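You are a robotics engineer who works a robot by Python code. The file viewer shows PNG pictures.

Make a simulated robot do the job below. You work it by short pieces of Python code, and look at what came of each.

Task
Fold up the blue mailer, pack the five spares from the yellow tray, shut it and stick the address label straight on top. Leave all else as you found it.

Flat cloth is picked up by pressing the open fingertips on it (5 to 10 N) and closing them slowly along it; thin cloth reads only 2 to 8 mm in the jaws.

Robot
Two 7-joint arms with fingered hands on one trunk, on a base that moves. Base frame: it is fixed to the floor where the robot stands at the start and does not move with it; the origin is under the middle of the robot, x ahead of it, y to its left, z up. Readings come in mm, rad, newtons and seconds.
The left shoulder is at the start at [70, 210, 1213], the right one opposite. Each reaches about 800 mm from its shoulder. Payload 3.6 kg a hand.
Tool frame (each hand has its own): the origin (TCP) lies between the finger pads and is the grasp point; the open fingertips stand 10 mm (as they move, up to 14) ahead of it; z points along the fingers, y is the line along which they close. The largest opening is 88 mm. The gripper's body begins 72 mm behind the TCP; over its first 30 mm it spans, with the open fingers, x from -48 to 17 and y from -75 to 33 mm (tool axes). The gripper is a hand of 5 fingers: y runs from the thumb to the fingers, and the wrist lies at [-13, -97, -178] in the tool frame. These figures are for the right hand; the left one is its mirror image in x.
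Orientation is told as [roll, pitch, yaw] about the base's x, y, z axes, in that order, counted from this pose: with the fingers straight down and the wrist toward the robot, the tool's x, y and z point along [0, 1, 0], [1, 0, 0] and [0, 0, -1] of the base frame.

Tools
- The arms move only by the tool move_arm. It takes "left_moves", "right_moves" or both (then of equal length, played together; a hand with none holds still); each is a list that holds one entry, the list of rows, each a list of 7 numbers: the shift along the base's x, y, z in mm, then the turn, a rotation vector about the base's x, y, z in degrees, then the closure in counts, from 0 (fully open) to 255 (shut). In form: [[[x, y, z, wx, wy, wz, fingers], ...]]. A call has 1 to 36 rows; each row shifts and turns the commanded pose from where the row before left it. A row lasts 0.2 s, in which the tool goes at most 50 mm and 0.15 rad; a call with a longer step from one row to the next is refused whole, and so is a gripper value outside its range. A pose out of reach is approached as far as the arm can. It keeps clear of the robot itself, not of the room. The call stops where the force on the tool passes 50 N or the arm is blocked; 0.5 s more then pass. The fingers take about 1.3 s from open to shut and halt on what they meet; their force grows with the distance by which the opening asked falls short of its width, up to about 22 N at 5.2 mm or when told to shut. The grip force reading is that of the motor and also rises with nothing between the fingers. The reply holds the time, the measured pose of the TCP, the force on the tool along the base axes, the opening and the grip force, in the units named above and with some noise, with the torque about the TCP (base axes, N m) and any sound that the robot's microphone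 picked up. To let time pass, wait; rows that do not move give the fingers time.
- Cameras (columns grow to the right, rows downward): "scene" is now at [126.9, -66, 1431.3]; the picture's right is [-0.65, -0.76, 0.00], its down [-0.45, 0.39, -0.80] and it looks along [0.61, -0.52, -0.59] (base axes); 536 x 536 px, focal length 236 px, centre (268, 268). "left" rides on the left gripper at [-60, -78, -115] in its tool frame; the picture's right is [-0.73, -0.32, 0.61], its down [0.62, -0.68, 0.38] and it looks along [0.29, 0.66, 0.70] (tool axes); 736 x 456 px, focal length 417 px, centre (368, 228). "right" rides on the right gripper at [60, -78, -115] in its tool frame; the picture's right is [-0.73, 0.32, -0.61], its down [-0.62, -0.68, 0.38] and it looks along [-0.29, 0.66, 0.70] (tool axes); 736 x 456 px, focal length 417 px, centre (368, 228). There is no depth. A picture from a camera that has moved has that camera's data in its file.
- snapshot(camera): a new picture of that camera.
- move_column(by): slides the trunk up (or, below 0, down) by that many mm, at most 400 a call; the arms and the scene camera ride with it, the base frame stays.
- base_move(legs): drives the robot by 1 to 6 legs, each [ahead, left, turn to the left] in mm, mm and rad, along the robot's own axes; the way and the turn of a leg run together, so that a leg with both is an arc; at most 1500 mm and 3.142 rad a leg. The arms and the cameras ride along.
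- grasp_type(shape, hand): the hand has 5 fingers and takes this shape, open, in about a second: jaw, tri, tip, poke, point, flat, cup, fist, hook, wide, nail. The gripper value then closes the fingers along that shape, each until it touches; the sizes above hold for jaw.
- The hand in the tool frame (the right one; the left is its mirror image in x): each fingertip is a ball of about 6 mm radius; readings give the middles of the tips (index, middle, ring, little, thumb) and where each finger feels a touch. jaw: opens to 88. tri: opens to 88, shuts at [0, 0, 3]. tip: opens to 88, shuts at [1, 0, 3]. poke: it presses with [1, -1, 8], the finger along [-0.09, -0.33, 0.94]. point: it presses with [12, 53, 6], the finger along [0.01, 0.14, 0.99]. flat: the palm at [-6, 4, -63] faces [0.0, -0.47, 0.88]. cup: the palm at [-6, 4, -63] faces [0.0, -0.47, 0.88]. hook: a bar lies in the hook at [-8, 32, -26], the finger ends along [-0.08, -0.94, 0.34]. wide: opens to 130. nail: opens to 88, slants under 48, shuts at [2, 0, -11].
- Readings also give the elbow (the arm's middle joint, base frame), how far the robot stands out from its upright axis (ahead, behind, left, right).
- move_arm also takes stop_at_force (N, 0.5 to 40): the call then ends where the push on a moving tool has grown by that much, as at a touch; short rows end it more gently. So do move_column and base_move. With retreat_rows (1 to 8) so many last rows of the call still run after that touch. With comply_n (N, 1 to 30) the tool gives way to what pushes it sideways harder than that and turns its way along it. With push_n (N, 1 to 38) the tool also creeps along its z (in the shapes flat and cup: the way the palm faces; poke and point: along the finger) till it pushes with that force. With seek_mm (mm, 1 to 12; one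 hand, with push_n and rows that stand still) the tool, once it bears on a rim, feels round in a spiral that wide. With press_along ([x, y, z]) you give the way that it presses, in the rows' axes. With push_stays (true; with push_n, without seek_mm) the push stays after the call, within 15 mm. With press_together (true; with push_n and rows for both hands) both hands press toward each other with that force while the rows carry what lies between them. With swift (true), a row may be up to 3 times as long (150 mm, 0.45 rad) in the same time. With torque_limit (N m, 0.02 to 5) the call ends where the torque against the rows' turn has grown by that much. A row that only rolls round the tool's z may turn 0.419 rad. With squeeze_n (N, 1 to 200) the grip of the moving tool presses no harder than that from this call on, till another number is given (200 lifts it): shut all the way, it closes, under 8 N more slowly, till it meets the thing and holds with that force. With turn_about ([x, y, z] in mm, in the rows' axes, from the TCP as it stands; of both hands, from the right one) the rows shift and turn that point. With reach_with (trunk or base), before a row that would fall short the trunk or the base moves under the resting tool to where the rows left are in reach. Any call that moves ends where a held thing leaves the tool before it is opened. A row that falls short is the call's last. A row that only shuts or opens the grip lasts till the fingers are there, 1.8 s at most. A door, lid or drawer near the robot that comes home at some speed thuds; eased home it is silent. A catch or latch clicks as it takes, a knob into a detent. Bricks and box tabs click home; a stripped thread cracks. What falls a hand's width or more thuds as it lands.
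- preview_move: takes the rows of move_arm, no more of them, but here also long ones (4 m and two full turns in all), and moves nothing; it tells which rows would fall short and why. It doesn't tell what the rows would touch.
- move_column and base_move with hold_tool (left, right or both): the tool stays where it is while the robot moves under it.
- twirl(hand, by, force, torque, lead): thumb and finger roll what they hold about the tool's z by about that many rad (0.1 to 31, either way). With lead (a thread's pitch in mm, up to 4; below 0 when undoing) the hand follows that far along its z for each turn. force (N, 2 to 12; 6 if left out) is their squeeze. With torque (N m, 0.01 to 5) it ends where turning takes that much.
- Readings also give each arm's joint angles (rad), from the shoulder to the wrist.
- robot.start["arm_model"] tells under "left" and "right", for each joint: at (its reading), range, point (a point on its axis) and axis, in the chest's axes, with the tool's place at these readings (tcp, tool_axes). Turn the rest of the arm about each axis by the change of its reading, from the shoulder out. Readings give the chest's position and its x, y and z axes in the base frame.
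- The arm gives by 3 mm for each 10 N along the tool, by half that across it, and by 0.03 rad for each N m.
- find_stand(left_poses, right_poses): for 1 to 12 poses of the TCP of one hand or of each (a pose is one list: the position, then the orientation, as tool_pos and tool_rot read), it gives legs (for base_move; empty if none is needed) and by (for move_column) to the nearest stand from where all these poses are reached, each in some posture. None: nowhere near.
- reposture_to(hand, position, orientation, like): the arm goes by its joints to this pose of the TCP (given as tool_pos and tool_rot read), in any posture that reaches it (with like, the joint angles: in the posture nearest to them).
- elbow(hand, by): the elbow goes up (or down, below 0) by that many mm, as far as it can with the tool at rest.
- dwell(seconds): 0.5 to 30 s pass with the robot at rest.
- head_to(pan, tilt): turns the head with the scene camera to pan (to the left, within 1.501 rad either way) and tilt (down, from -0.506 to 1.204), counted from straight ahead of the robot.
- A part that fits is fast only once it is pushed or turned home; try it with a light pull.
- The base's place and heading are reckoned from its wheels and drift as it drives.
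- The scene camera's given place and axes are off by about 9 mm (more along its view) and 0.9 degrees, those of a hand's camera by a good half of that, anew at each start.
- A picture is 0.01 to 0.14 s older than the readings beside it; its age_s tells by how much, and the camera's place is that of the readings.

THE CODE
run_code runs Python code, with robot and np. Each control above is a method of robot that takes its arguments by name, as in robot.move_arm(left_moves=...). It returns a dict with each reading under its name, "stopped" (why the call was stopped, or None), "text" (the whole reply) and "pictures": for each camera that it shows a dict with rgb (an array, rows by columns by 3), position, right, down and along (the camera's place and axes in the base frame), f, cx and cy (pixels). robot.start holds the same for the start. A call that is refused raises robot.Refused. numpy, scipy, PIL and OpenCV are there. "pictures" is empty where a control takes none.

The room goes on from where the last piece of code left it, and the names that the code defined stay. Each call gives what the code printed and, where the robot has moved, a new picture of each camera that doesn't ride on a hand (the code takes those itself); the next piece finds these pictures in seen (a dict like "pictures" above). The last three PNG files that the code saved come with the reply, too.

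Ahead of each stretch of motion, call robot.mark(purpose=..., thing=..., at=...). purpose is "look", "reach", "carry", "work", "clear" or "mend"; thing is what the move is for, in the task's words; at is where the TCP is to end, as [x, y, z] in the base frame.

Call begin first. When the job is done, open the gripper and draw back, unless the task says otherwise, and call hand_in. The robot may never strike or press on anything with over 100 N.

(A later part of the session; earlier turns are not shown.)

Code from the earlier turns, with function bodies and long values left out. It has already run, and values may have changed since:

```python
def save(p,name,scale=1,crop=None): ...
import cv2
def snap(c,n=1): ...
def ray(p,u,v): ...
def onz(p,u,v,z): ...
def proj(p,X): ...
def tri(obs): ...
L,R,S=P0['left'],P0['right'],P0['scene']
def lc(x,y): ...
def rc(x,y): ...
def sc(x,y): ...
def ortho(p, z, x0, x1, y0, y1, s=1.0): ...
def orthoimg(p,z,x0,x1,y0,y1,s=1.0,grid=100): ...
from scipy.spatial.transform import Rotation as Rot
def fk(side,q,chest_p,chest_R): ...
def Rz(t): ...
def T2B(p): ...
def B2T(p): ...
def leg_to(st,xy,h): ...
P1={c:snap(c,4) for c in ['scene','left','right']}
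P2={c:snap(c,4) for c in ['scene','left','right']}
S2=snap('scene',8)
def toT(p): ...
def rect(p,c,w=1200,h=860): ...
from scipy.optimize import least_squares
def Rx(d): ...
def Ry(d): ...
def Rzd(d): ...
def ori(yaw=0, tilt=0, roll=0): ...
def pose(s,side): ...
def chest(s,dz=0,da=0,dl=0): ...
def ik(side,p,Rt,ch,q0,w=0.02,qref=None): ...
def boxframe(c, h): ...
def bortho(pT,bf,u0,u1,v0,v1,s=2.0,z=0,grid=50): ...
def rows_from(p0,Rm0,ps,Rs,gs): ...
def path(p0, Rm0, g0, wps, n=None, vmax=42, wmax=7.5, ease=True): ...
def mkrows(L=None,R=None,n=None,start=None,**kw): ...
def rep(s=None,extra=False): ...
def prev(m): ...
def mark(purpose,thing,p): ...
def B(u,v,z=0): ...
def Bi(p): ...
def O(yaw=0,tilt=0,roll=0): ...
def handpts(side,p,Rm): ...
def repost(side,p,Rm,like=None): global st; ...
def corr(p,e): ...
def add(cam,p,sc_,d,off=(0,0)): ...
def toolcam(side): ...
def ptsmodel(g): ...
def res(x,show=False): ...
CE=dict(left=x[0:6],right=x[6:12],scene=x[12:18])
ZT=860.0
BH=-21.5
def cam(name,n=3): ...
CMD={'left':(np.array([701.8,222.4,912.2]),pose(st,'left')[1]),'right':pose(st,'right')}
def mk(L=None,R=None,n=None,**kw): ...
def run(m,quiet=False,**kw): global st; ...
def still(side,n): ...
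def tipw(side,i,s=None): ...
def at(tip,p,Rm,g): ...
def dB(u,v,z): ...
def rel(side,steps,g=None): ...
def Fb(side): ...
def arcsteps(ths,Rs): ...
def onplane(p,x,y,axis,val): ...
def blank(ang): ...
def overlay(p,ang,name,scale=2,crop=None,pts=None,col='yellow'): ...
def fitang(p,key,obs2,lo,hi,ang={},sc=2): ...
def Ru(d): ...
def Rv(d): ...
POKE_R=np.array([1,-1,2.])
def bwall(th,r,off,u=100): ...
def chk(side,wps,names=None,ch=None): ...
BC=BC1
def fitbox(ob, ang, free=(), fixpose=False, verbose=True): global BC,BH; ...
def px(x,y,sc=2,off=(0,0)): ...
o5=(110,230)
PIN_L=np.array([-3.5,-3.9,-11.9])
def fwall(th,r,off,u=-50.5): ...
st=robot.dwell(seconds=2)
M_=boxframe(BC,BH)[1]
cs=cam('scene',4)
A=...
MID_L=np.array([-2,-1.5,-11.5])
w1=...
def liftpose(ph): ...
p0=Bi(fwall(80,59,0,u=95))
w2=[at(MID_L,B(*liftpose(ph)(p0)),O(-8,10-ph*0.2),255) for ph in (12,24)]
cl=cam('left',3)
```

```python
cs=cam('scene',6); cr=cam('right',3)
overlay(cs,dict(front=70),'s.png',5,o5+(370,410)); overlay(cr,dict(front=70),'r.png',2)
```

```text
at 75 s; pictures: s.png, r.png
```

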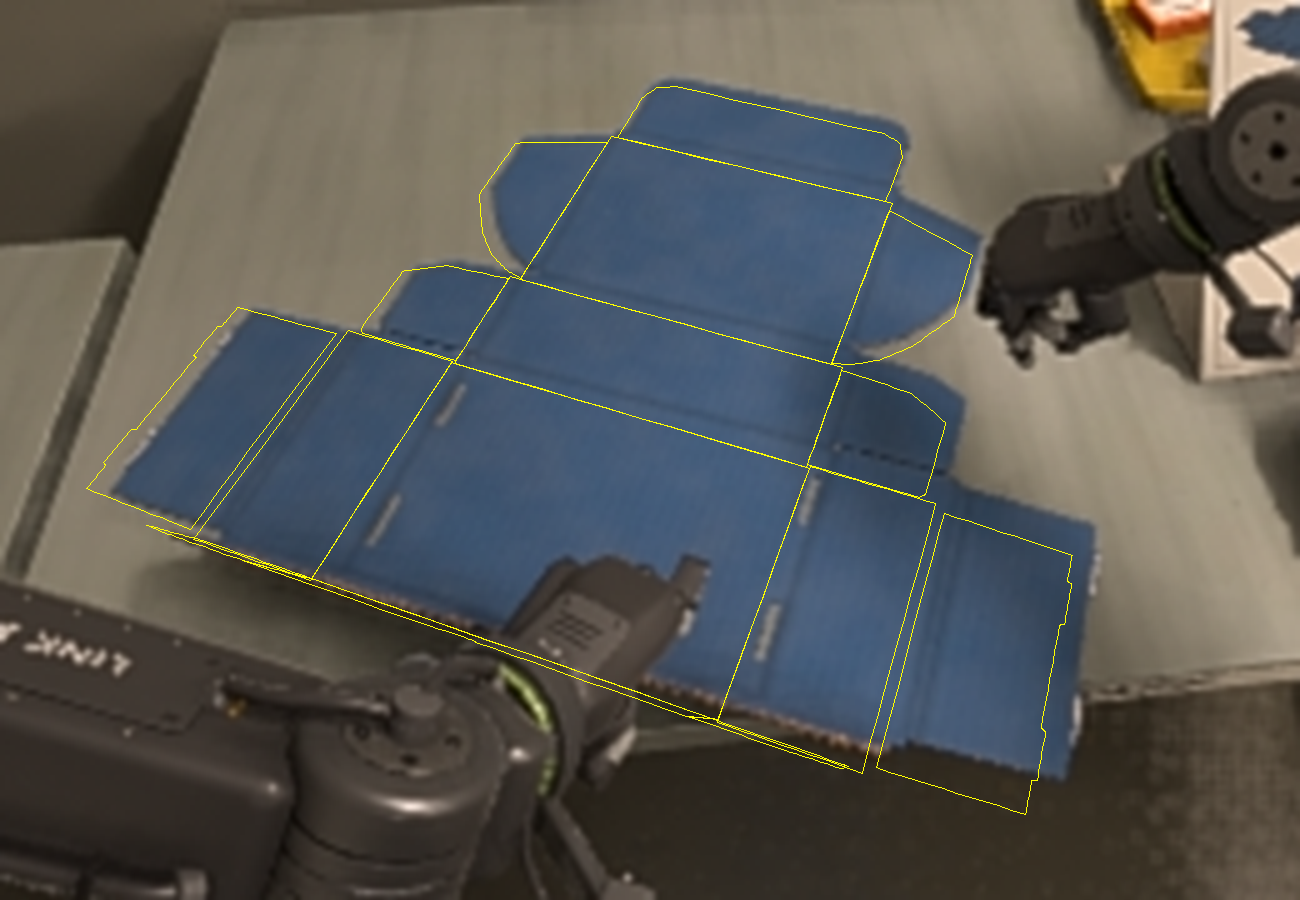

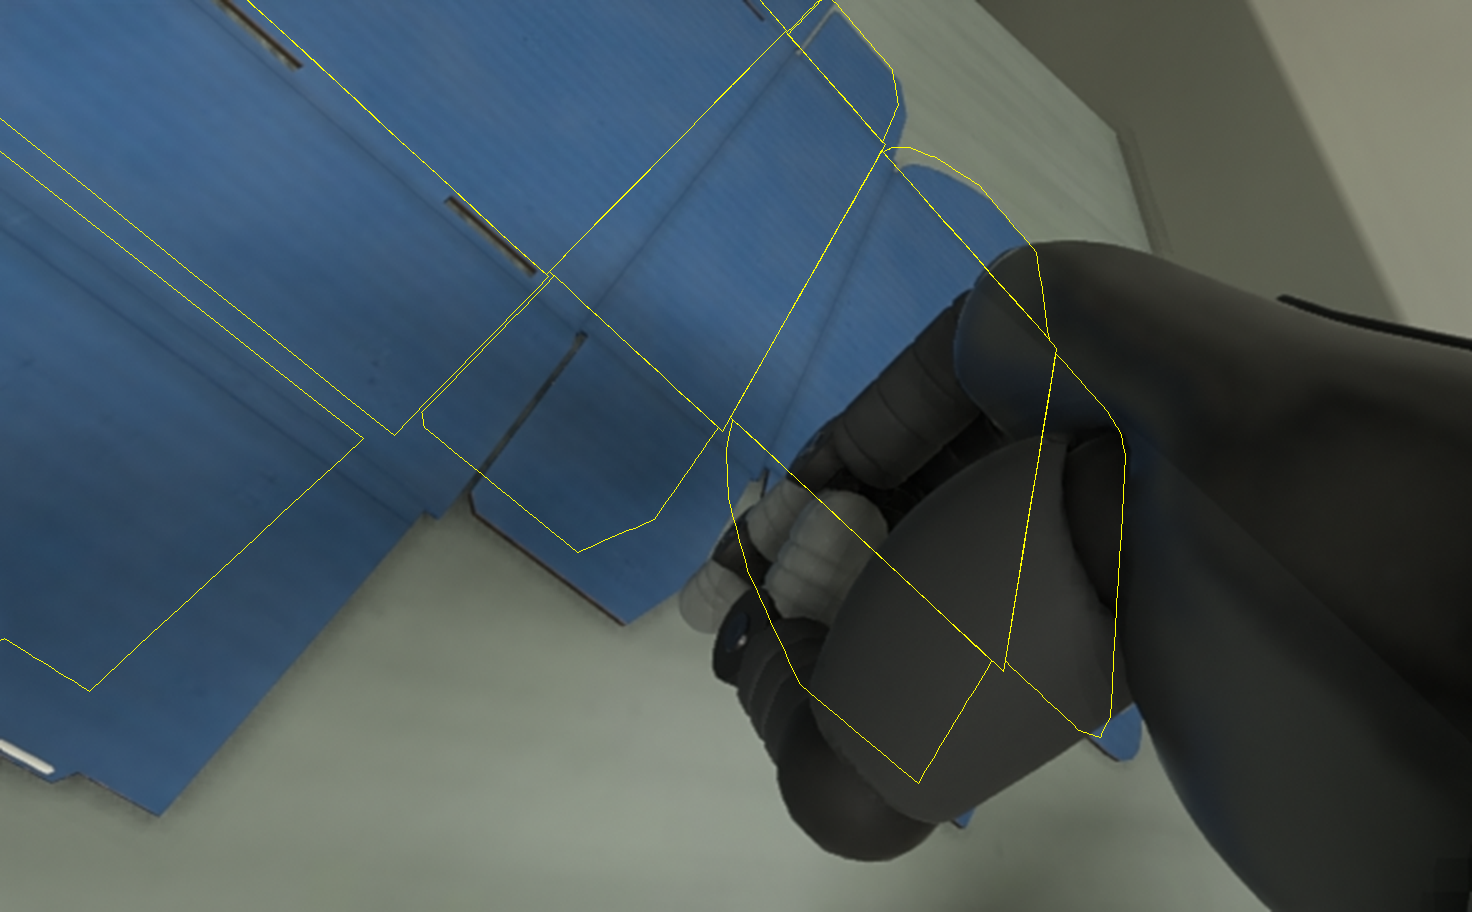

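```python
A=fitbox([(cr,(114.1,40.7,1.9),px(491,237)),(cr,(118.2,78,1.9),px(582,337)),(cr,(274.6,70.2,1.9),px(159,815)),(cr,(-118.2,78,1.9),px(800,52)),
  (cs,(274.6,70.2,1.9),px(1096,524,5,o5)),(cs,(274.6,-70.2,1.9),px(1063,778,5,o5)),(cs,(-274.6,70.2,1.9),px(249,311,5,o5)),(cs,(-274.6,-70.2,1.9),px(110,492,5,o5)),(cs,(-114.1,40.7,1.9),px(450,404,5,o5)),(cs,(114.1,-40.7,1.9),px(769,632,5,o5)),(cs,(-114.1,-40.7,1.9),px(384,520,5,o5)),
  (cl,(114.1,40.7,1.9),px(773,318)),(cl,('front',2),px(866,392)),(cl,('earFR',3),px(1238,88))],dict(front=70),free=['front'])
print(Bi(tipw('left',0)),Bi(tipw('left',4)),Bi(tipw('right',0)))
```

```text
BC [689.9 193.8 860. ] BH -22.4 {'front': 65.2} res [-1.5  1.6 -0.9 -2.2 -0.1 -0.8 -2.9 -0.5  0.4 -0.3  1.6 -0.8  1.1 -0.6  0.1  0.8  1.  -0.1  0.4 -0.9  0.5  0.  -0.7 -1.7  1.1 -0.3 -4.6  2.3]
[ 81.1 -73.5  64.1] [  71.  -126.6   55. ] [217.2 117.8  76.8]
at 75 s; pictures: none, as the robot has not moved
```

```python
cR2=corr(toT(P2['right']),CE['right']); cS2=corr(toT(S2),CE['scene'])
def t2(a,b): 
    X,r=tri([(cR2,*px(*a)),(cS2,*px(*b,7,(320,170)))]); print(X,r); return X
DISP=[t2(a,b) for a,b in [((514,365),(470,812)),((710,518),(760,785)),((376,553),(615,1055)),((626,712),(938,1020))]]
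print(onz(cR2,*px(322,595),ZT),onz(cS2,*px(535,1155,7,(320,170)),ZT),onz(cS2,*px(405,925,7,(320,170)),ZT))
LAB=[t2(a,b) for a,b in [((528,428),(555,853)),((663,532),(757,835)),((549,765),(951,1111)),((369,654),(731,1136))]]
print('card BL',t2((399,314),(246,862)))
cL1=corr(toT(P1['left']),CE['left'])
print('card foot rear',onz(cS2,*px(100,570,7,(320,170)),ZT),'BR',onz(cS2,*px(1160,765,7,(320,170)),ZT))
cS0=corr(toT(S),CE['scene']); cR0=corr(toT(R),CE['right'])
print('card TL',tri([(cS0,*px(743,227,3,(0,130))),(cR0,839/1.5,71/1.5),(cS2,*px(276,108,7,(320,170)))]))
print('table edge',onz(cS2,85,383,ZT),onz(cS2,*px(1365,1160,7,(320,170)),ZT),onz(cR2,*px(140,605),ZT),onz(cR2,*px(575,868),ZT),onz(cl,*px(1160,380),ZT),onz(cl,*px(850,880),ZT))
```

```text
[ 703.2 -234.6  932.7] [array([ 0.4, -0.4]), array([0. , 0.2])]
[ 703.1 -350.   934.3] [array([ 0.2, -0.2]), array([0. , 0.1])]
[ 598.9 -237.4  929.3] [array([ 0.7, -1.2]), array([0.2, 0.4])]
[ 600.1 -352.7  931.3] [array([-0. ,  0.1]), array([-0., -0.])]
[ 599.6 -234.2  860. ] [ 600.4 -238.1  860. ] [ 704.1 -234.9  860. ]
[ 679.4 -255.2  934.9] [array([ 0.4, -0.5]), array([0. , 0.2])]
[ 676.3 -329.7  939.5] [array([ 0.4, -0.4]), array([0. , 0.2])]
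[ 566.  -332.2  933.6] [array([ 0.1, -0.3]), array([0.1, 0.1])]
[ 565.2 -255.8  933.9] [array([ 0.1, -0.2]), array([0. , 0.1])]
[ 736.7 -178.3  865.7] [array([ 0.9, -1. ]), array([0.1, 0.5])]
card BL [ 736.7 -178.3  865.7]
card foot rear [ 928.5 -176.2  860. ] BR [ 751.5 -608.3  860. ]
card TL (array([ 899.1, -182.4, 1118.9]), [array([-0.5, -0.3]), array([-1. ,  1.2]), array([ 0.6, -0. ])])
table edge [564.2 505.4 860. ] [ 565.6 -539.6  860. ] [ 560.5 -185.3  860. ] [ 558.7 -392.1  860. ] [547.   80.2 860. ] [558.8 198.1 860. ]
at 75 s; pictures: none, as the robot has not moved
```

```python
w=at(PIN_L,fwall(66,58,0,u=90),O(-4,18),135)
m=mk(L=[w],R=[at(POKE_R,B(232,135,75),O(90,0),0)],n=3); m['left_moves'][0].append([0,0,0,0,0,0,255]); m['right_moves'][0].append([0,0,0,0,0,0,0])
mark("reach","right end of the mailer's front wall",w[0])
run(m,squeeze_n=10)
p0=Bi(fwall(66,58,0,u=90))
w2=[at(PIN_L,B(*(liftpose(ph)(p0)+np.array([0.38,-0.92,0])*ph*0.9)),O(-4,18-ph*0.55),255) for ph in (12,25)]
mark("carry","blue mailer, lifted by its front wall",w2[-1][0])
m=mk(L=w2,n=8); r=prev(m)
if 'every row' in r['text']:
    run(m)
cs=cam('scene',4); save(cs,'s.png',5,(110,170,400,410))
cr=cam('right',3); save(cr,'r.png',2)
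cl=cam('left',3); save(cl,'l.png',2)
```

```text
cmd-meas left [-0.8  0.1 -0.4]
  cmd-meas right [ 1.1  2.5 -1.4]
t 78.3 stopped: None
  left [572.5 148.3 904.3] yaw -26.0 tilt 18.0 roll -0.2 F [ 0.5 -0.7  0. ] gap 0.2 gf 10.4 q [1.09, 0.59, -2.05, 2.26, -0.24, -1.31, 1.7]
  right [726.6 -74.  938.4] yaw 67.6 tilt -0.1 roll 0.0 F [-0.3 -0.7 -0.1] gap 0.1 gf 0.1 q [1.02, 0.96, -1.29, 1.59, 1.68, -0.88, -0.76]
  > left_touch: [[-0.5, -3.1, -7.3], [7.0, -3.7, -29.4], -, -, [-2.1, -7.1, -12.2]]
  > left joints allow a turn about the tool's z of: [3.84, -0.175]
  > right joints allow a turn about the tool's z of: [1.571, -1.222]
every row is in reach
left fingertips at the last pose, as now bent (base frame): [[623.0, -77.0, 1096.0], [627.0, -65.0, 1129.0], [636.0, -53.0, 1133.0], [642.0, -47.0, 1139.0], [617.0, -67.0, 1095.0]]
  cmd-meas left [-0.7  1.5  0.3]
t 80.6 stopped: None
  left [ 604.7  177.2 1083.1] yaw -26.2 tilt 4.1 roll 0.0 F [ 0.1  0.2 -0.3] gap 0.2 gf 9.4 q [1.73, 0.71, -1.82, 2.45, 0.81, -1.23, 1.47]
  right [726.8 -73.9 938.3] yaw 67.6 tilt -0.1 roll 0.1 F [ 0.4  0.3 -0.2] gap 0.1 gf 0.0 q [1.01, 0.95, -1.29, 1.58, 1.68, -0.88, -0.76]
  > left_touch: [[-1.7, -2.8, -9.9], -, -, -, [-0.4, -4.8, -8.6]]
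  > left joints allow a turn about the tool's z of: [3.665, -2.269]
at 81 s; pictures: scene, s.png, r.png, l.png
```

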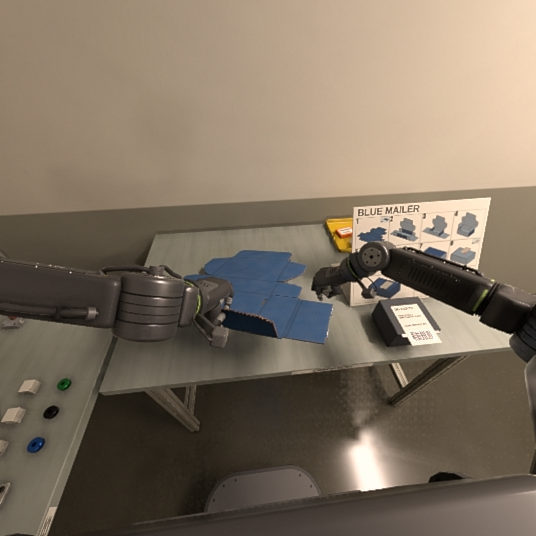

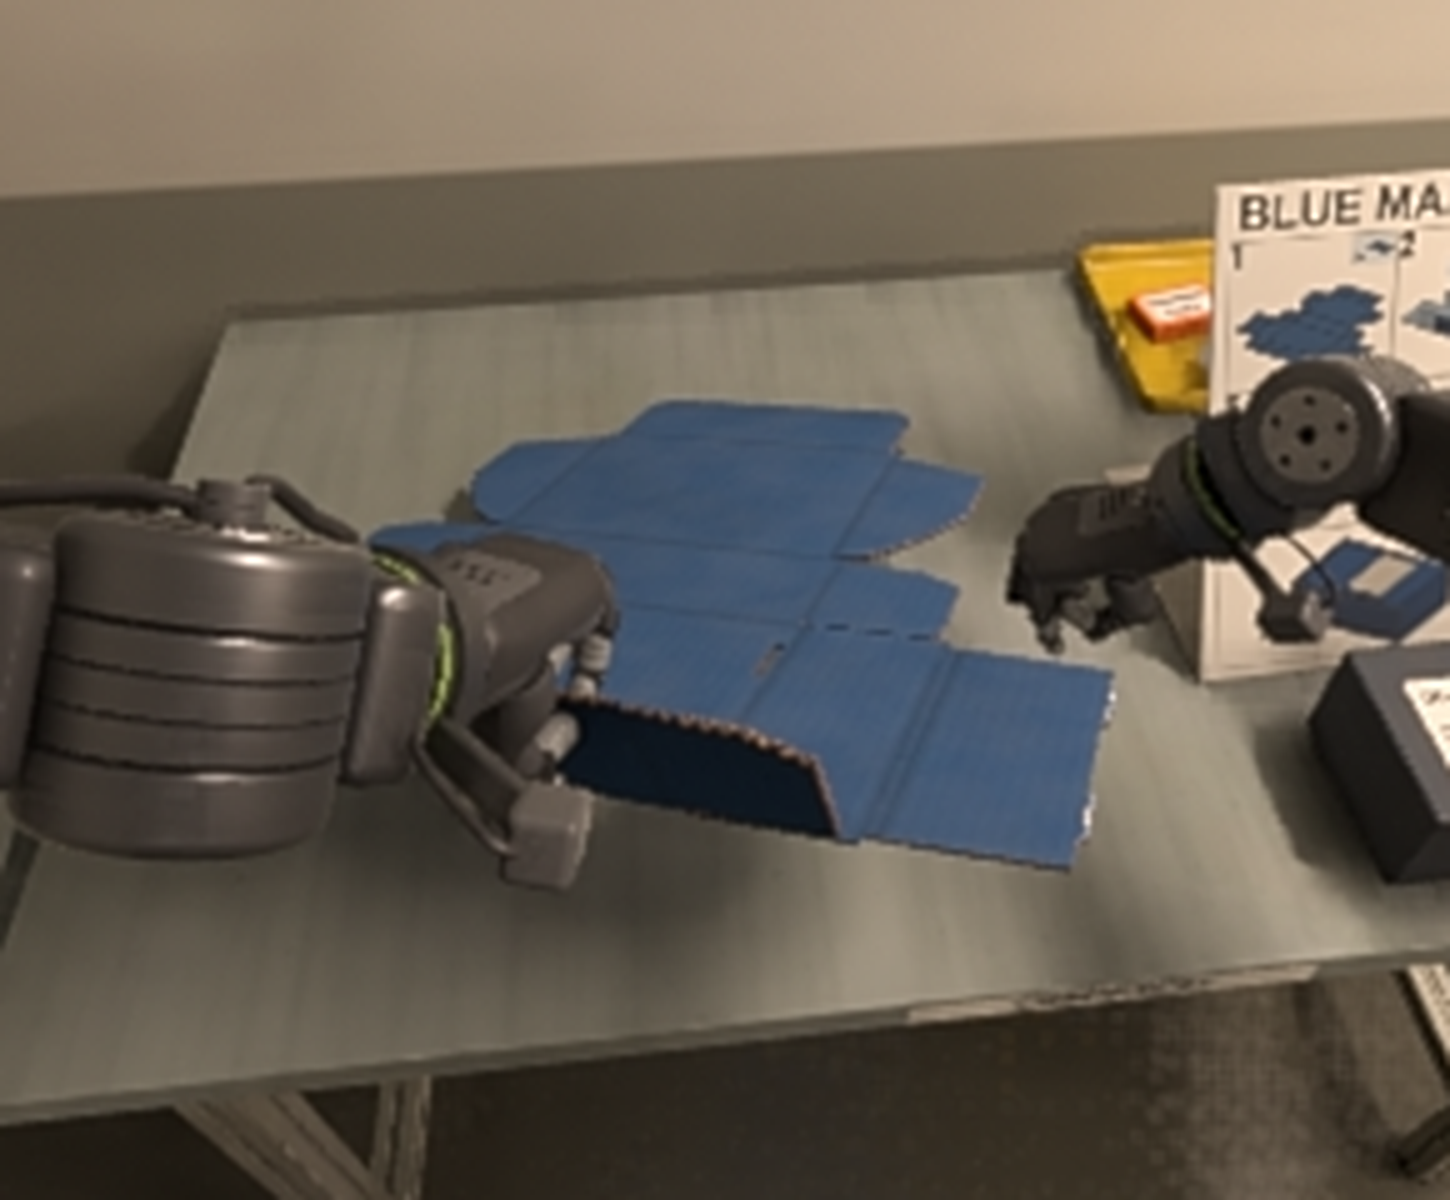

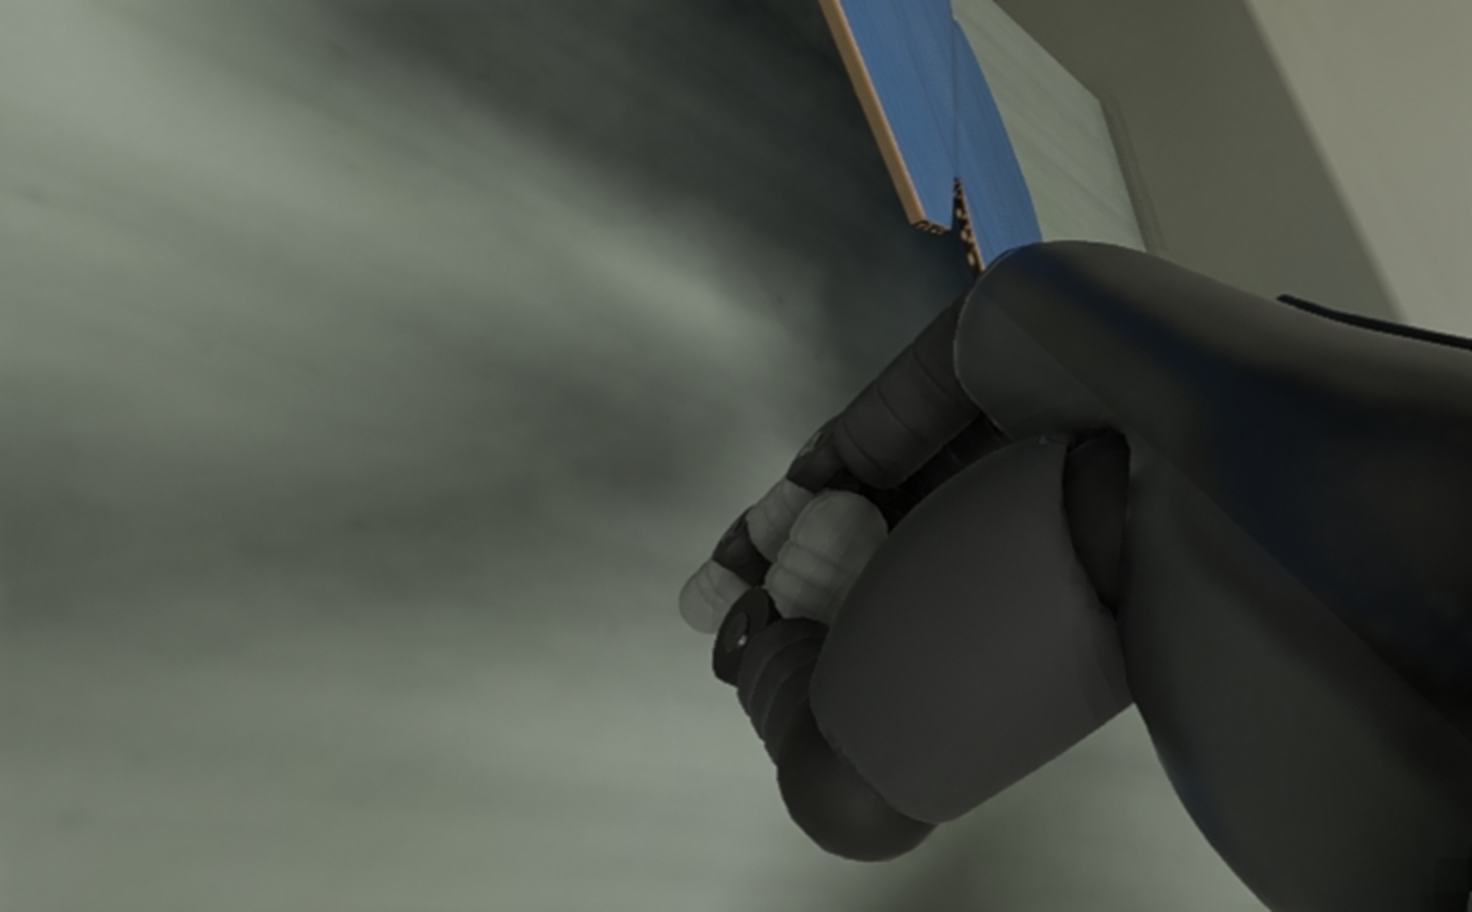

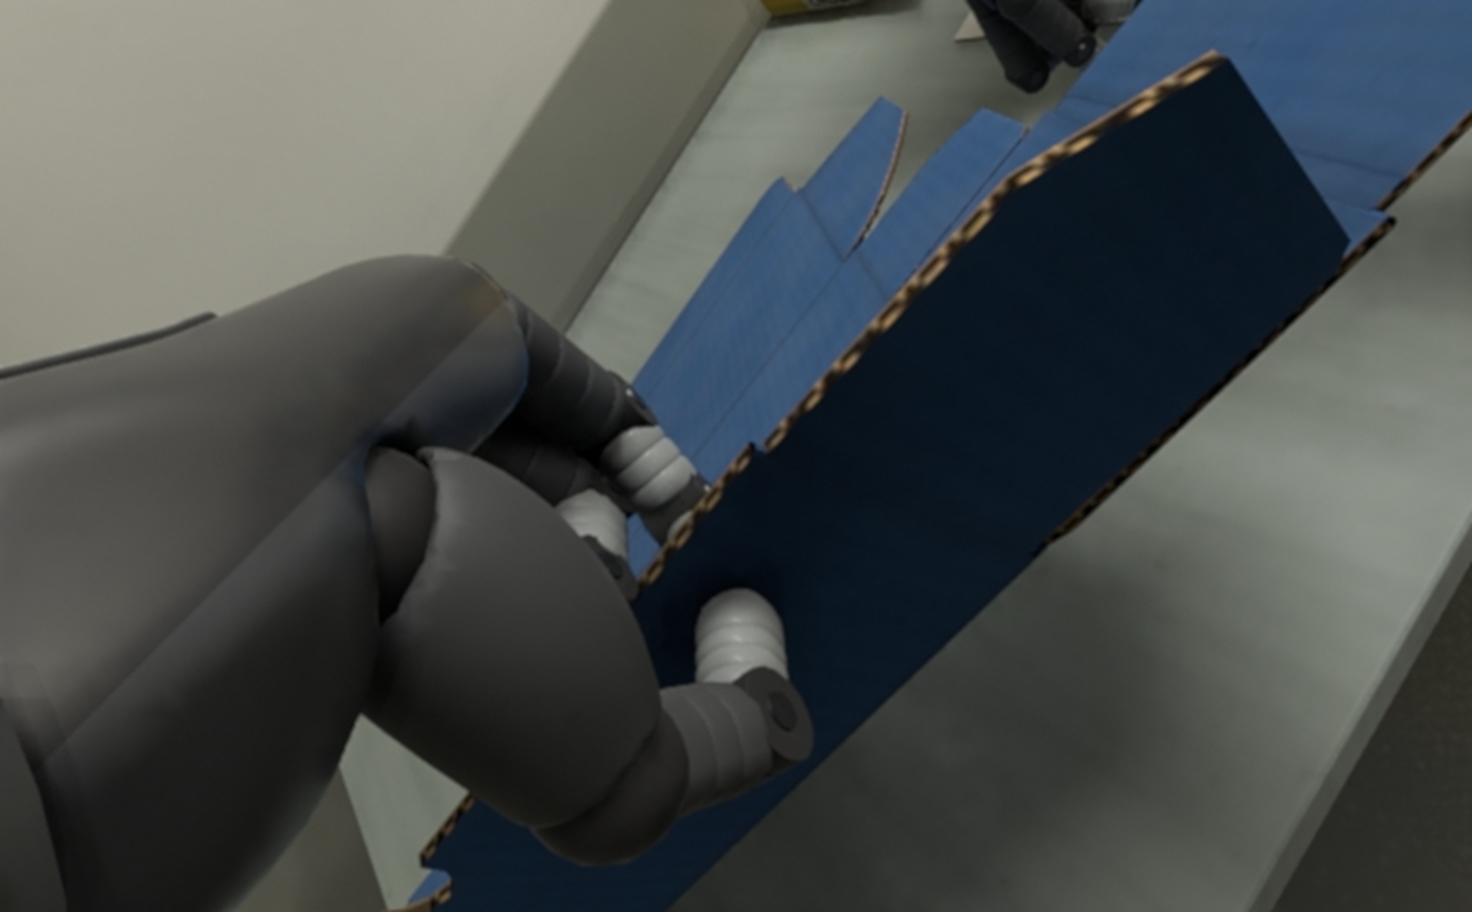

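```python
o6=(110,170)
ob=[(cs,(274.6,70.2,1),px(1115,675,5,o6)),(cs,(274.6,-70.2,1),px(1072,868,5,o6)),(cs,(114.1,40.7,1),px(769,661,5,o6)),(cs,(174.4,269,1),px(983,475,5,o6)),(cs,(-174.4,269,1),px(514,443,5,o6)),(cs,(188,132,1),px(959,588,5,o6)),
    (cr,(188,132,1),px(916,224)),(cr,(111,151,1),px(957,180)),(cl,(174.4,269,1),px(882,97)),(cl,(188,132,1),px(984,108)),(cl,(195,-77,1),px(1394,219)),(cl,(111,151,1),px(850,257)),(cl,(119,-77,1),px(1035,553))]
def f6(x):
    Rm=Rot.from_rotvec(x[3:]).as_matrix()
    return np.concatenate([(proj(p,B(*(x[:3]+Rm@np.array(X))))-np.array(uv))*(2 if p['f']<300 else 1) for p,X,uv in ob])
s=least_squares(f6,np.array([0,0,100,-0.25,-0.3,0]),loss='soft_l1'); print(s.x[:3],np.degrees(s.x[3:]),s.fun)
Rm=Rot.from_rotvec(s.x[3:]).as_matrix(); Xf=lambda X:s.x[:3]+Rm@np.array(X,float)
for X in [(100,76,0),(100,151,0),(188,80,0),(188,132,0),(174,213,0),(174,269,0),(109,299,0),(275,70,0),(90,-76,0),(-174,269,0),(-95,362,0),(-275,70,0)]: print(X,Xf(X))
print(Bi(tipw('left',0)),Bi(tipw('left',4)))
```

```text
[-19.7  -1.5 132.5] [-19.9  -9.9  -2.9] [ 0.7 -1.3  2.9  2.4  2.7 -1.   1.4  4.1  1.   0.4  1.4  0.2  0.3 -0.3 -0.2 -2.8  3.4  1.7 -0.9  0.5 -1.6  3.3 -1.5 -0.2  7.7 -5.5]
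(100, 76, 0) [ 84.6  68.  124.8]
(100, 151, 0) [ 90.5 138.5  99.8]
(188, 80, 0) [171.5  70.1 139.1]
(188, 132, 0) [175.6 119.  121.7]
(174, 213, 0) [168.2 195.3  92.2]
(174, 269, 0) [172.5 247.9  73.5]
(109, 299, 0) [110.9 277.3  52. ]
(275, 70, 0) [256.3  59.1 157.9]
(90, -76, 0) [ 62.9 -74.5 173.8]
(-174, 269, 0) [-169.9  254.5   11.8]
(-95, 362, 0) [-84.9 340.4  -5.3]
(-275, 70, 0) [-284.8   69.5   60.3]
[ 51.8 -73.  233.7] [ 50.4 -83.8 234.3]
at 81 s; pictures: none, as the robot has not moved
```

```python
BODY=[('mcp1',(8,22,-75),12),('mcp2',(-8,22,-76),12),('mcp3',(-24,20,-78),12),('mcp4',(-36,16,-80),12),('palm',(-13,-10,-95),26),('palm2',(-13,-30,-105),30),('flange',(-13,-55,-123),37),('wrist',(-13,-97,-178),52),('cam',(60,-78,-115),19),('mount',(32,-80,-135),12)]
CURL=[('pip2',(-9,27,-27),8),('pip3',(-23,25,-30),8),('pip4',(-37,21,-38),8),('dip2',(-8,5,-22),7),('dip3',(-21,2,-29),7),('dip4',(-32,0,-35),7),('t2',(-8,-3,-38),6)]
HAND={'poke':[('tip',(1.4,3.4,2.5),6),('dip',(3,10,-13),7),('pip',(5,22,-35),8),('thIP',(8,-14,-17),8),('thMCP',(3,-33,-42),12),('thB',(0,-30,-75),17)]+CURL+BODY,
      'nail44':[('tip',(1,28.7,-11.5),6),('dip',(1,38,-21),7),('pip',(4,47,-40),8),('th',(0.6,-29,-11),6),('thIP',(0,-47.7,-23.5),8),('thMCP',(0,-45,-55),12),('thB',(0,-33,-78),17)]+CURL+BODY,
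      'nail0':[('tip',(3,4,-11),6),('dip',(3,14,-20),7),('pip',(4,29,-35),8),('th',(1,-8,-12),6),('thIP',(0,-27,-23),8),('thMCP',(0,-38,-52),12),('thB',(0,-32,-78),17)]+CURL+BODY}
def jawmodel(gap):
    y=gap/2+6; k=gap/88
    H=[]
    for n,x,z in [('1',5,2.5),('2',-9,3),('3',-23,0),('4',-36,-13)]:
        H+=[('tip'+n,(x,y,z),6),('dip'+n,(x,14+k*38,z-17),7),('pip'+n,(x,26+k*26,z-40),8)]
    return H+[('th',(0,-y,2),6),('thIP',(0,-20-k*30,-19),8),('thMCP',(0,-32-k*12,-50),12),('thB',(0,-31,-78),17)]+BODY
def spheres(side,model,p,Rm):
    H=HAND[model] if isinstance(model,str) else model; s=np.array([1 if side=='right' else -1,1,1])
    return [(n,p+Rm@(np.array(c)*s),r) for n,c,r in H]
def dpoly(X,P_):
    n=np.cross(P_[1]-P_[0],P_[2]-P_[0]); 
    k=2
    while np.linalg.norm(n)<1e-6: k+=1; n=np.cross(P_[1]-P_[0],P_[k]-P_[0])
    n/=np.linalg.norm(n); e1=(P_[1]-P_[0])/np.linalg.norm(P_[1]-P_[0]); e2=np.cross(n,e1)
    Q=np.stack([(P_-P_[0])@e1,(P_-P_[0])@e2],1).astype(np.float32); x=X-P_[0]
    d2=-cv2.pointPolygonTest(Q.reshape(-1,1,2),(float(x@e1),float(x@e2)),True)
    return np.hypot(max(d2,0),x@n)
ROOM={'table':np.array([(560,505,ZT),(560,-645,ZT),(1175,-645,ZT),(1175,505,ZT)],float),'tablefront':np.array([(560,505,ZT),(560,-645,ZT),(560,-645,ZT-30),(560,505,ZT-30)],float),
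      'card':np.array([(736,-178,ZT),(745,-608,ZT),(903,-608,1120),(899,-180,1120)],float),'cardfoot':np.array([(736,-178,ZT),(928,-176,ZT),(899,-180,1120)],float),
      'disp':np.array([(566,-235,934),(566,-352,934),(704,-352,934),(704,-235,934)],float),'dispside':np.array([(599,-235,934),(704,-235,934),(704,-235,ZT),(599,-235,ZT)],float)}
def wpolys(ang,T=None):
    return {k:np.array([B(*(T(x) if T else x)) for x in P_]) for k,P_ in blank(ang).items()}
def clear(side,model,w,polys,thr=12,room=True):
    out=[]; allp=dict(polys); 
    if room: allp.update(ROOM)
    for n,c,r in spheres(side,model,w[0],w[1]):
        for k,P_ in allp.items():
            d=dpoly(c,P_)-r
            if d<thr: out.append((round(float(d)),n,k))
    return sorted(out)[:9]
POKE_R=np.array([1.4,3.4,2.5])
Xf2=lambda X:Xf(X)+np.array([0,0,40*(340-Xf(X)[1])/420])
pol=wpolys(dict(front=66),Xf2)
swing=[at(POKE_R,B(222,122,64),Ru(-25)@O(88,18),0),at(POKE_R,B(180,105,57),Ru(-55)@O(84,38),0),at(POKE_R,B(92,97,56),Ru(-70)@O(81,46),0)]
ps,Rs_,gs=path(*CMD['right'],0,swing)
for p,Rm_ in zip(ps,Rs_): print(Bi(p),clear('right','poke',(p,Rm_),pol,15))
chk('right',swing)
```

```text
[231.5 134.   74.8] []
[231.2 130.2  71.1] []
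[229.4 126.7  67.8] []
[226.4 123.9  64.9] []
[221.8 121.6  62.4] []
[214.3 118.1  60. ] []
[203.6 113.5  57.9] [(7, 'wrist', 'disp'), (7, 'wrist', 'dispside')]
[189.3 107.5  56.4] [(-9, 'wrist', 'disp'), (-9, 'wrist', 'dispside')]
[162.4 101.5  55.6] [(-1, 'wrist', 'disp'), (-1, 'wrist', 'dispside')]
[121.8  98.4  55.2] [(14, 'mcp1', 'dustR')]
[96.3 96.6 55.1] [(13, 'mcp1', 'dustR')]
r 0 tcp [718.2 -62.3 924.7] [0.74, 0.8, -0.92, 1.22, 2.1, -1.12, -1.0] err 0.0 m 0.29 j6 elb [ 443.8 -276.9 1117.9] wr [ 722.8 -223.6 1047.6]
r 1 tcp [717.2 -16.8 916.1] [0.5, 0.57, -0.55, 1.06, 2.14, -1.18, -0.73] err 0.0 m 0.23 j6 elb [ 424.4 -226.2 1054. ] wr [ 703.7 -212.4  967.9]
r 2 tcp [742.5  68.  915.1] [0.46, 0.36, -0.45, 1.06, 1.96, -1.03, -0.43] err 0.0 m 0.38 j6 elb [ 429.8 -168.5 1026.9] wr [ 709.4 -129.   950.4]
at 81 s; pictures: none, as the robot has not moved
```

```python
from scipy.optimize import minimize
keys=['earBR','dustR','back','lid','inR','outR']
pp={k:pol[k] for k in keys}
def minclear(side,model,p,Rm_,pp,room=ROOM):
    m=99
    for n,c,r in spheres(side,model,p,Rm_):
        for k,P_ in pp.items(): m=min(m,dpoly(c,P_)-r+6)
        if n in('wrist','flange','cam','mcp4','pip4','dip4'):
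            for k,P_ in room.items(): m=min(m,dpoly(c,P_)-r-6)
    return m
swing=[]
for u,x0 in [(205,[112,62,-20,90,14]),(175,[102,55,-42,86,27]),(140,[98,52,-62,80,38]),(92,[97,55,-70,81,44])]:
    x0=np.array(x0,float)
    def f(x):
        w=at(POKE_R,B(u,x[0],x[1]),Ru(x[2])@O(x[3],x[4]),0)
        return -min(minclear('right','poke',w[0],w[1],pp),16)+0.01*np.sum((x-x0)**2)
    s=minimize(f,x0,method='Nelder-Mead',options=dict(maxfev=150,initial_simplex=np.vstack([x0,x0+np.eye(5)*5])))
    x=s.x; w=at(POKE_R,B(u,x[0],x[1]),Ru(x[2])@O(x[3],x[4]),0); swing.append(w); print(u,x,s.fun)
ps,Rs_,gs=path(*CMD['right'],0,swing,vmax=25)
for p,Rm_ in zip(ps,Rs_): print(Bi(p),clear('right','poke',(p,Rm_),pol,20))
```

```text
205 [112.  62. -20.  90.  14.] -16.0
175 [102.  55. -42.  86.  27.] -16.0
140 [ 98.1  51.9 -61.6  78.9  37.7] -15.985230574059019
92 [ 97.  55. -70.  81.  44.] -16.0
[227.5 131.   74. ] []
[220.8 122.6  69. ] []
[213.2 116.1  64.8] []
[204.4 112.1  61.4] []
[195.5 108.7  58.5] []
[186.1 105.5  56.1] []
[175.9 102.3  54.2] []
[165.  100.4  52.6] [(19, 'wrist', 'disp'), (19, 'wrist', 'dispside')]
[151.6  99.   51.5] [(19, 'wrist', 'disp'), (19, 'wrist', 'dispside')]
[132.7  97.5  51.7] [(16, 'mcp1', 'dustR')]
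[110.5  96.9  53. ] [(14, 'mcp1', 'dustR')]
[96.3 96.7 54.1] [(13, 'mcp1', 'dustR')]
at 81 s; pictures: none, as the robot has not moved
```

```python
mR=mk(R=swing,vmax=25); n=len(mR['right_moves'][0])
mL=mk(L=[(CMD['left'][0]+dB(-8,16,40),CMD['left'][1],255)],n=5); mL['left_moves'][0]+=still('left',n-5)['left_moves'][0]
m={**mR,**mL}; r=prev(m)
mark("reach","back wall of the blue mailer",swing[-1][0])
if 'every row' in r['text']: run(m)
cs=cam('scene',4); save(cs,'s.png',5,(110,170,400,410))
cr=cam('right',3); save(cr,'r.png',2)
cl=cam('left',3); save(cl,'l.png',2)
```

```text
every row is in reach
left fingertips at the last pose, as now bent (base frame): [[640.0, -83.0, 1135.0], [644.0, -72.0, 1173.0], [654.0, -61.0, 1178.0], [660.0, -53.0, 1182.0], [634.0, -74.0, 1135.0]]
right fingertips at the last pose, as now bent (base frame): [[709.0, -228.0, 917.0], [704.0, -271.0, 921.0], [703.0, -282.0, 911.0], [703.0, -291.0, 904.0], [703.0, -263.0, 932.0]]
  cmd-meas left [-0.2 -0.5 -1.5]
  cmd-meas right [-0.4 -0.  -0.5]
t 83.6 stopped: None
  left [ 622.   180.5 1124.9] yaw -26.2 tilt 4.1 roll 0.0 F [-0.   0.8  0.1] gap 0.2 gf 10.2 q [1.84, 0.73, -1.75, 2.4, 1.0, -1.2, 1.37]
  right [743.   67.9 914.6] yaw 23.4 tilt 7.4 roll 69.3 F [-0.5  0.9 -0.4] gap 0.1 gf 0.1 q [0.64, 0.54, -0.94, 1.06, 2.44, -0.87, -0.57]
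  > left_touch: [[-2.9, -2.1, -9.6], -, -, -, [0.1, -5.3, -7.9]]
  > left joints allow a turn about the tool's z of: [2.793, -2.618]
  > right joints allow a turn about the tool's z of: [2.094, -0.524]
at 84 s; pictures: scene, s.png, r.png, l.png
```

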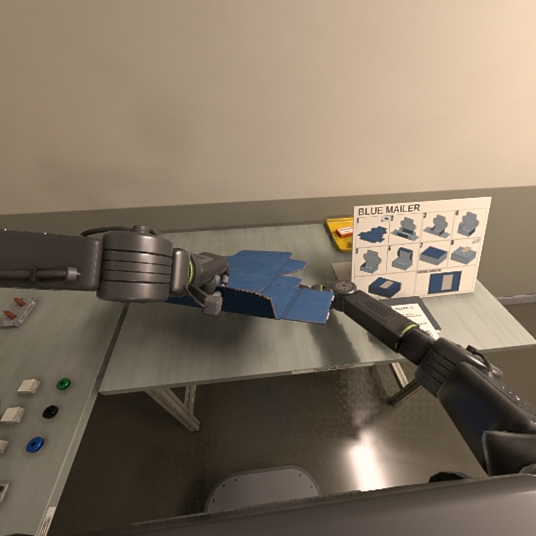

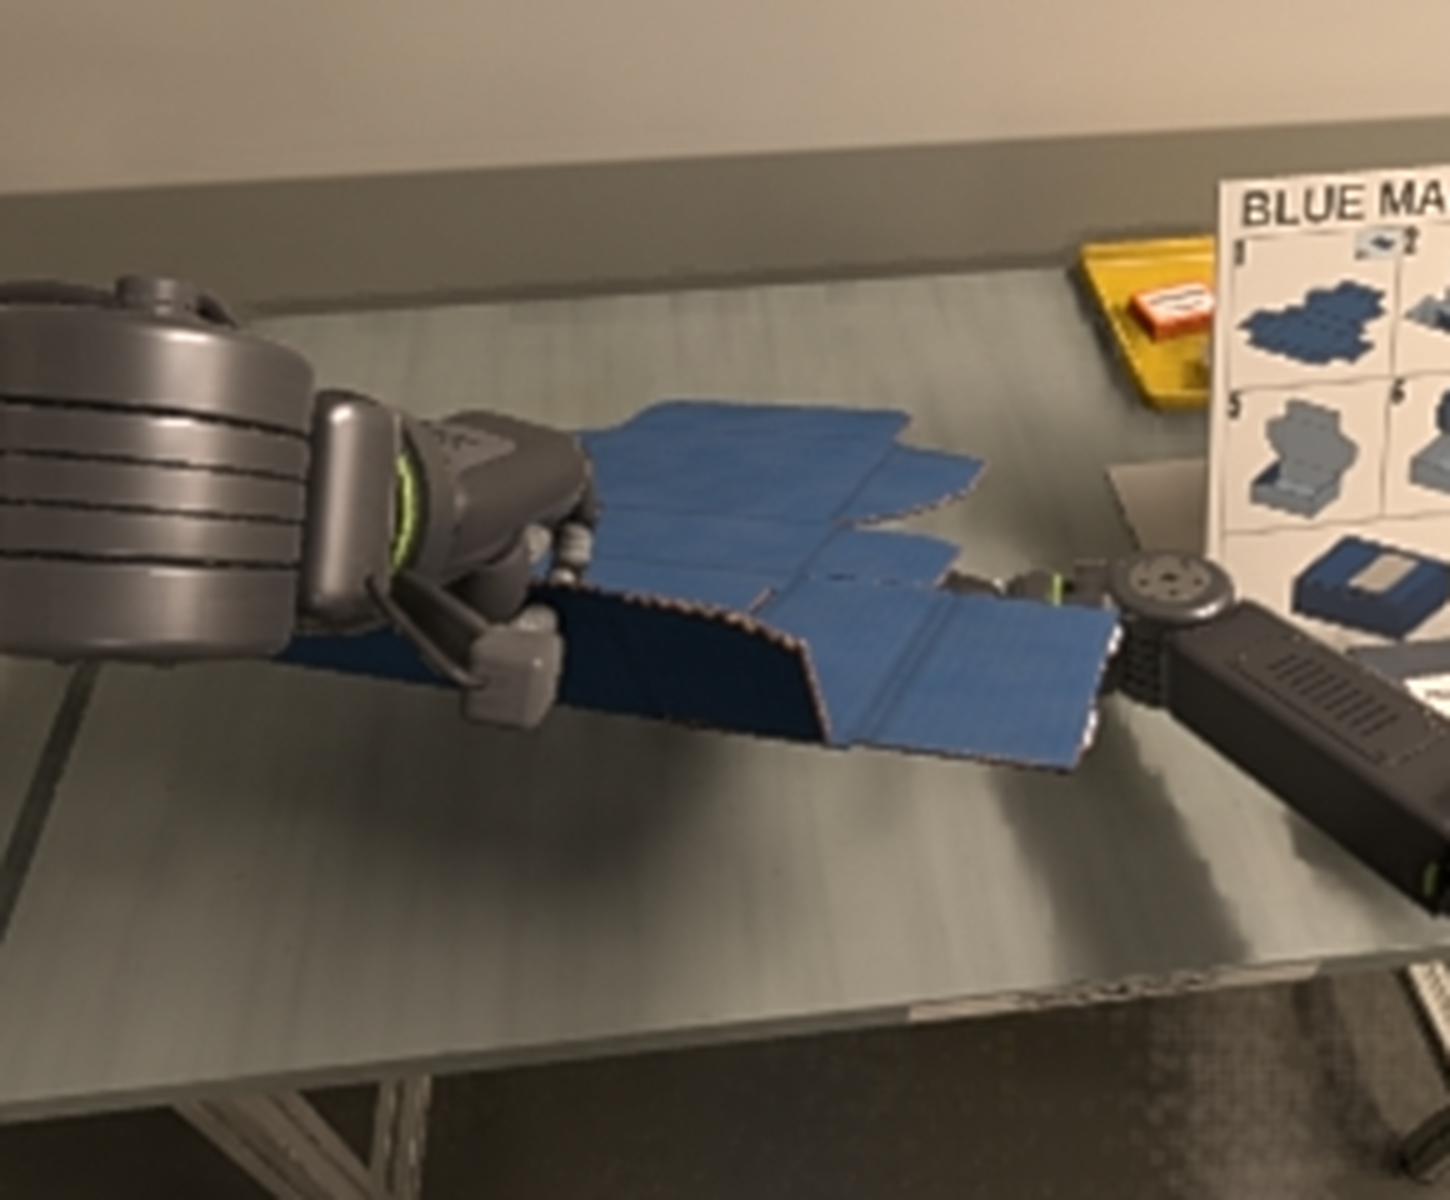

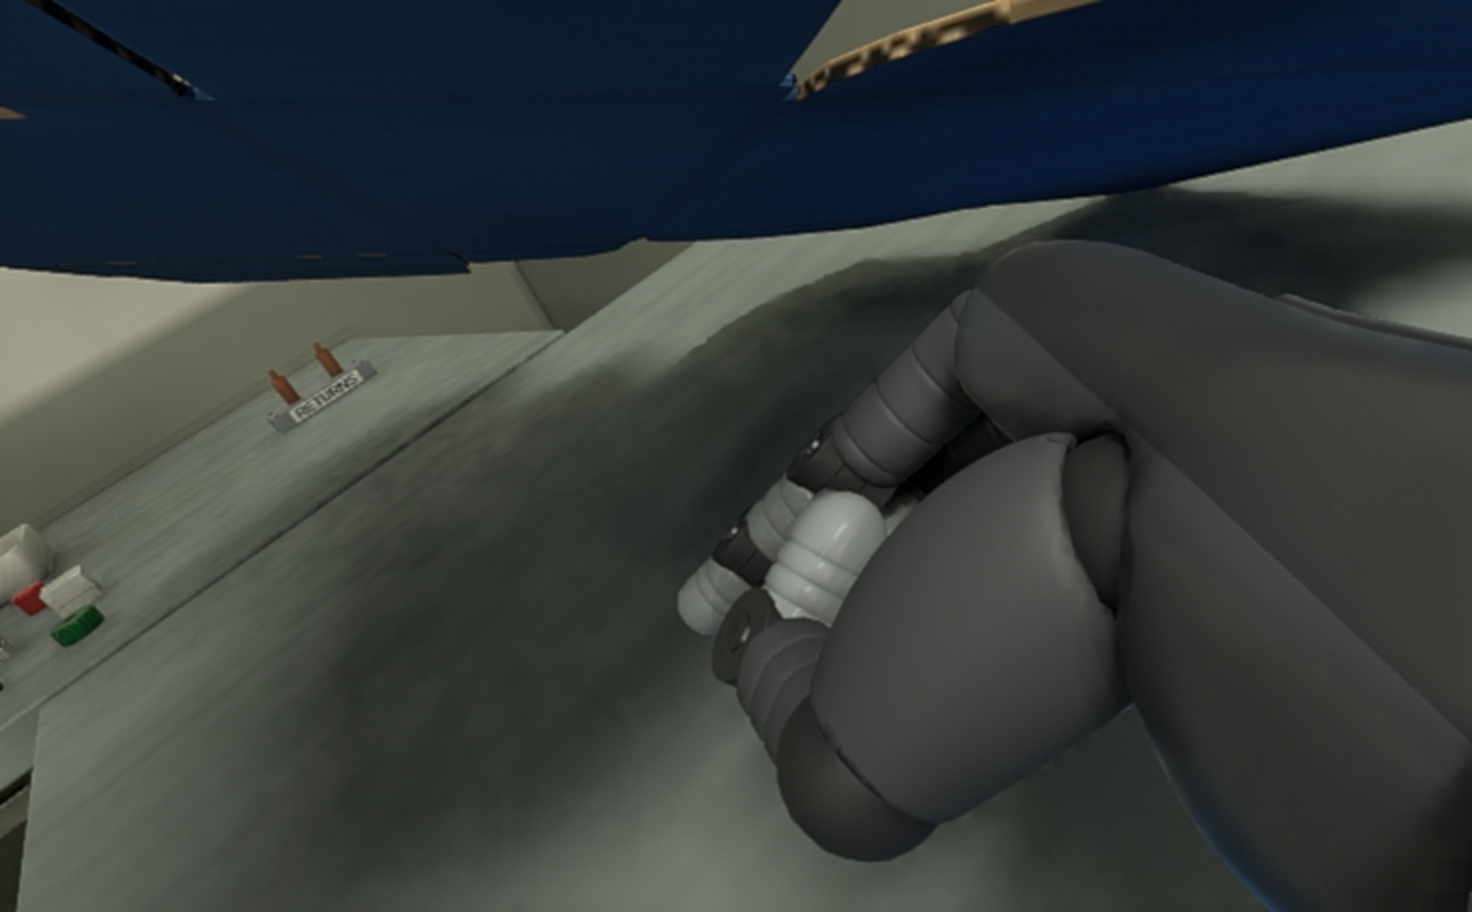

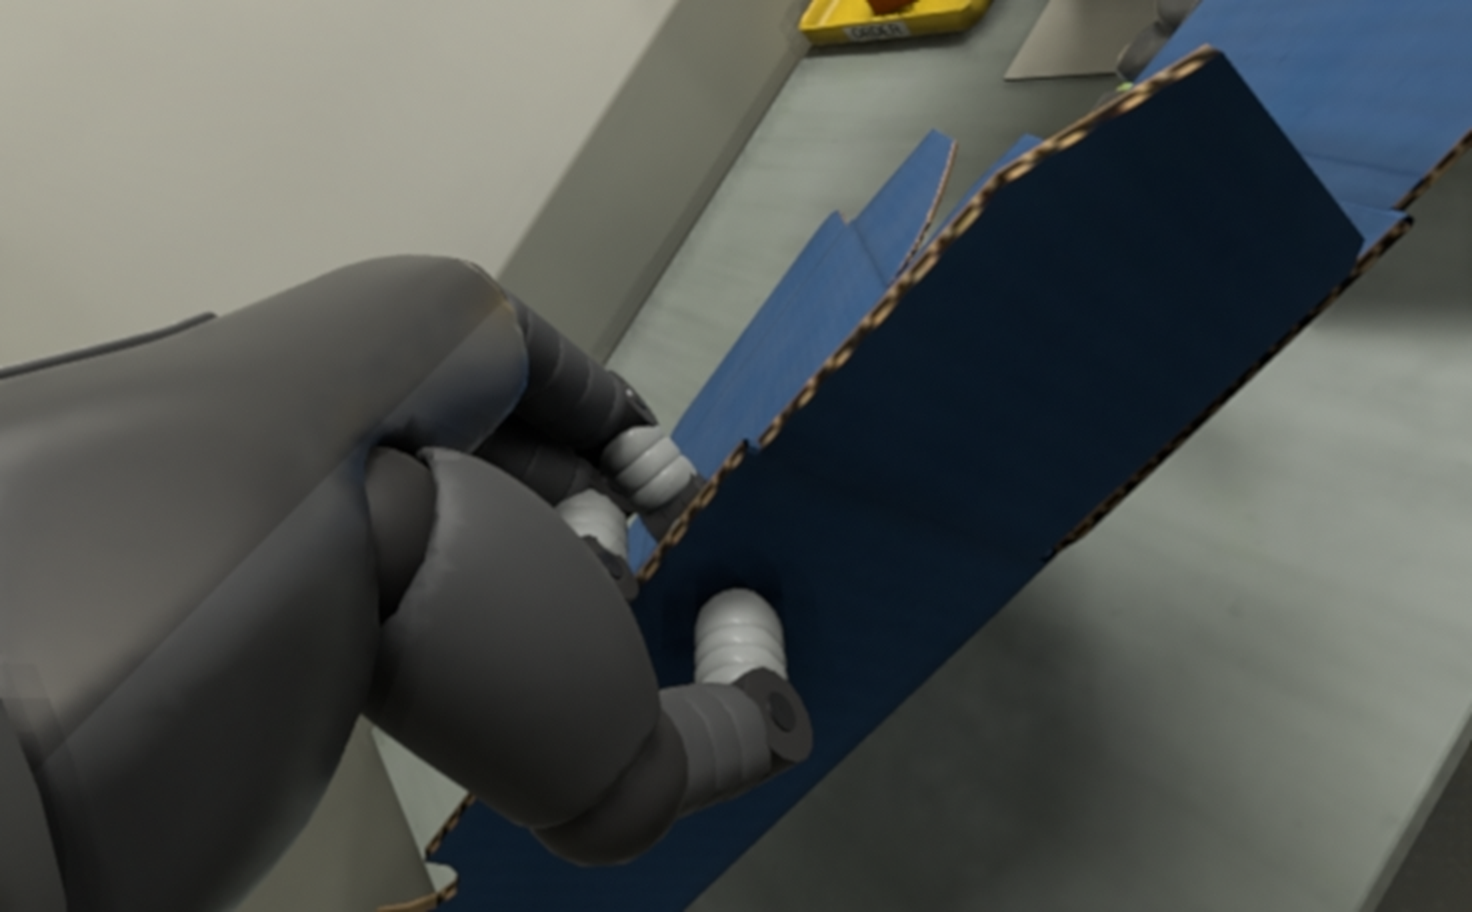

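```python
w=[at(PIN_L,B(62,-80,190),O(-4,8),255),at(PIN_L,B(82,-106,105),O(-3,16),255),at(PIN_L,B(90,-123,52),O(-2,22),255)]
mark("carry","blue mailer",w[-1][0])
m=mk(L=w,vmax=28); r=prev(m)
if 'every row' in r['text']: run(m)
cs=cam('scene',4); save(cs,'s.png',5,(110,170,400,410))
cr=cam('right',3); save(cr,'r.png',2)
cl=cam('left',3); save(cl,'l.png',2)
```

```text
every row is in reach
left fingertips at the last pose, as now bent (base frame): [[563.0, -73.0, 913.0], [560.0, -53.0, 947.0], [568.0, -42.0, 953.0], [573.0, -32.0, 956.0], [558.0, -64.0, 910.0]]
  cmd-meas left [-0.9  2.8 -0.9]
t 86.1 stopped: None
  left [551.6 154.5 903.3] yaw -24.4 tilt 22.3 roll -0.1 F [0.8 0.4 1.2] gap 0.2 gf 10.0 q [0.96, 0.62, -2.04, 2.29, -0.43, -1.39, 1.69]
  right [742.8  67.9 914.6] yaw 23.4 tilt 7.4 roll 69.4 F [-0.7  0.1 -0.2] gap 0.1 gf 0.1 q [0.65, 0.54, -0.94, 1.06, 2.45, -0.87, -0.58]
  > left_touch: [[-0.6, -2.8, -7.8], -, -, -, [-1.6, -7.3, -11.8]]
  > right_touch: [-, -, -, -, [18.3, -25.1, -68.1]]
  > left joints allow a turn about the tool's z of: [1.745, -1.047]
at 86 s; pictures: scene, s.png, r.png, l.png
```

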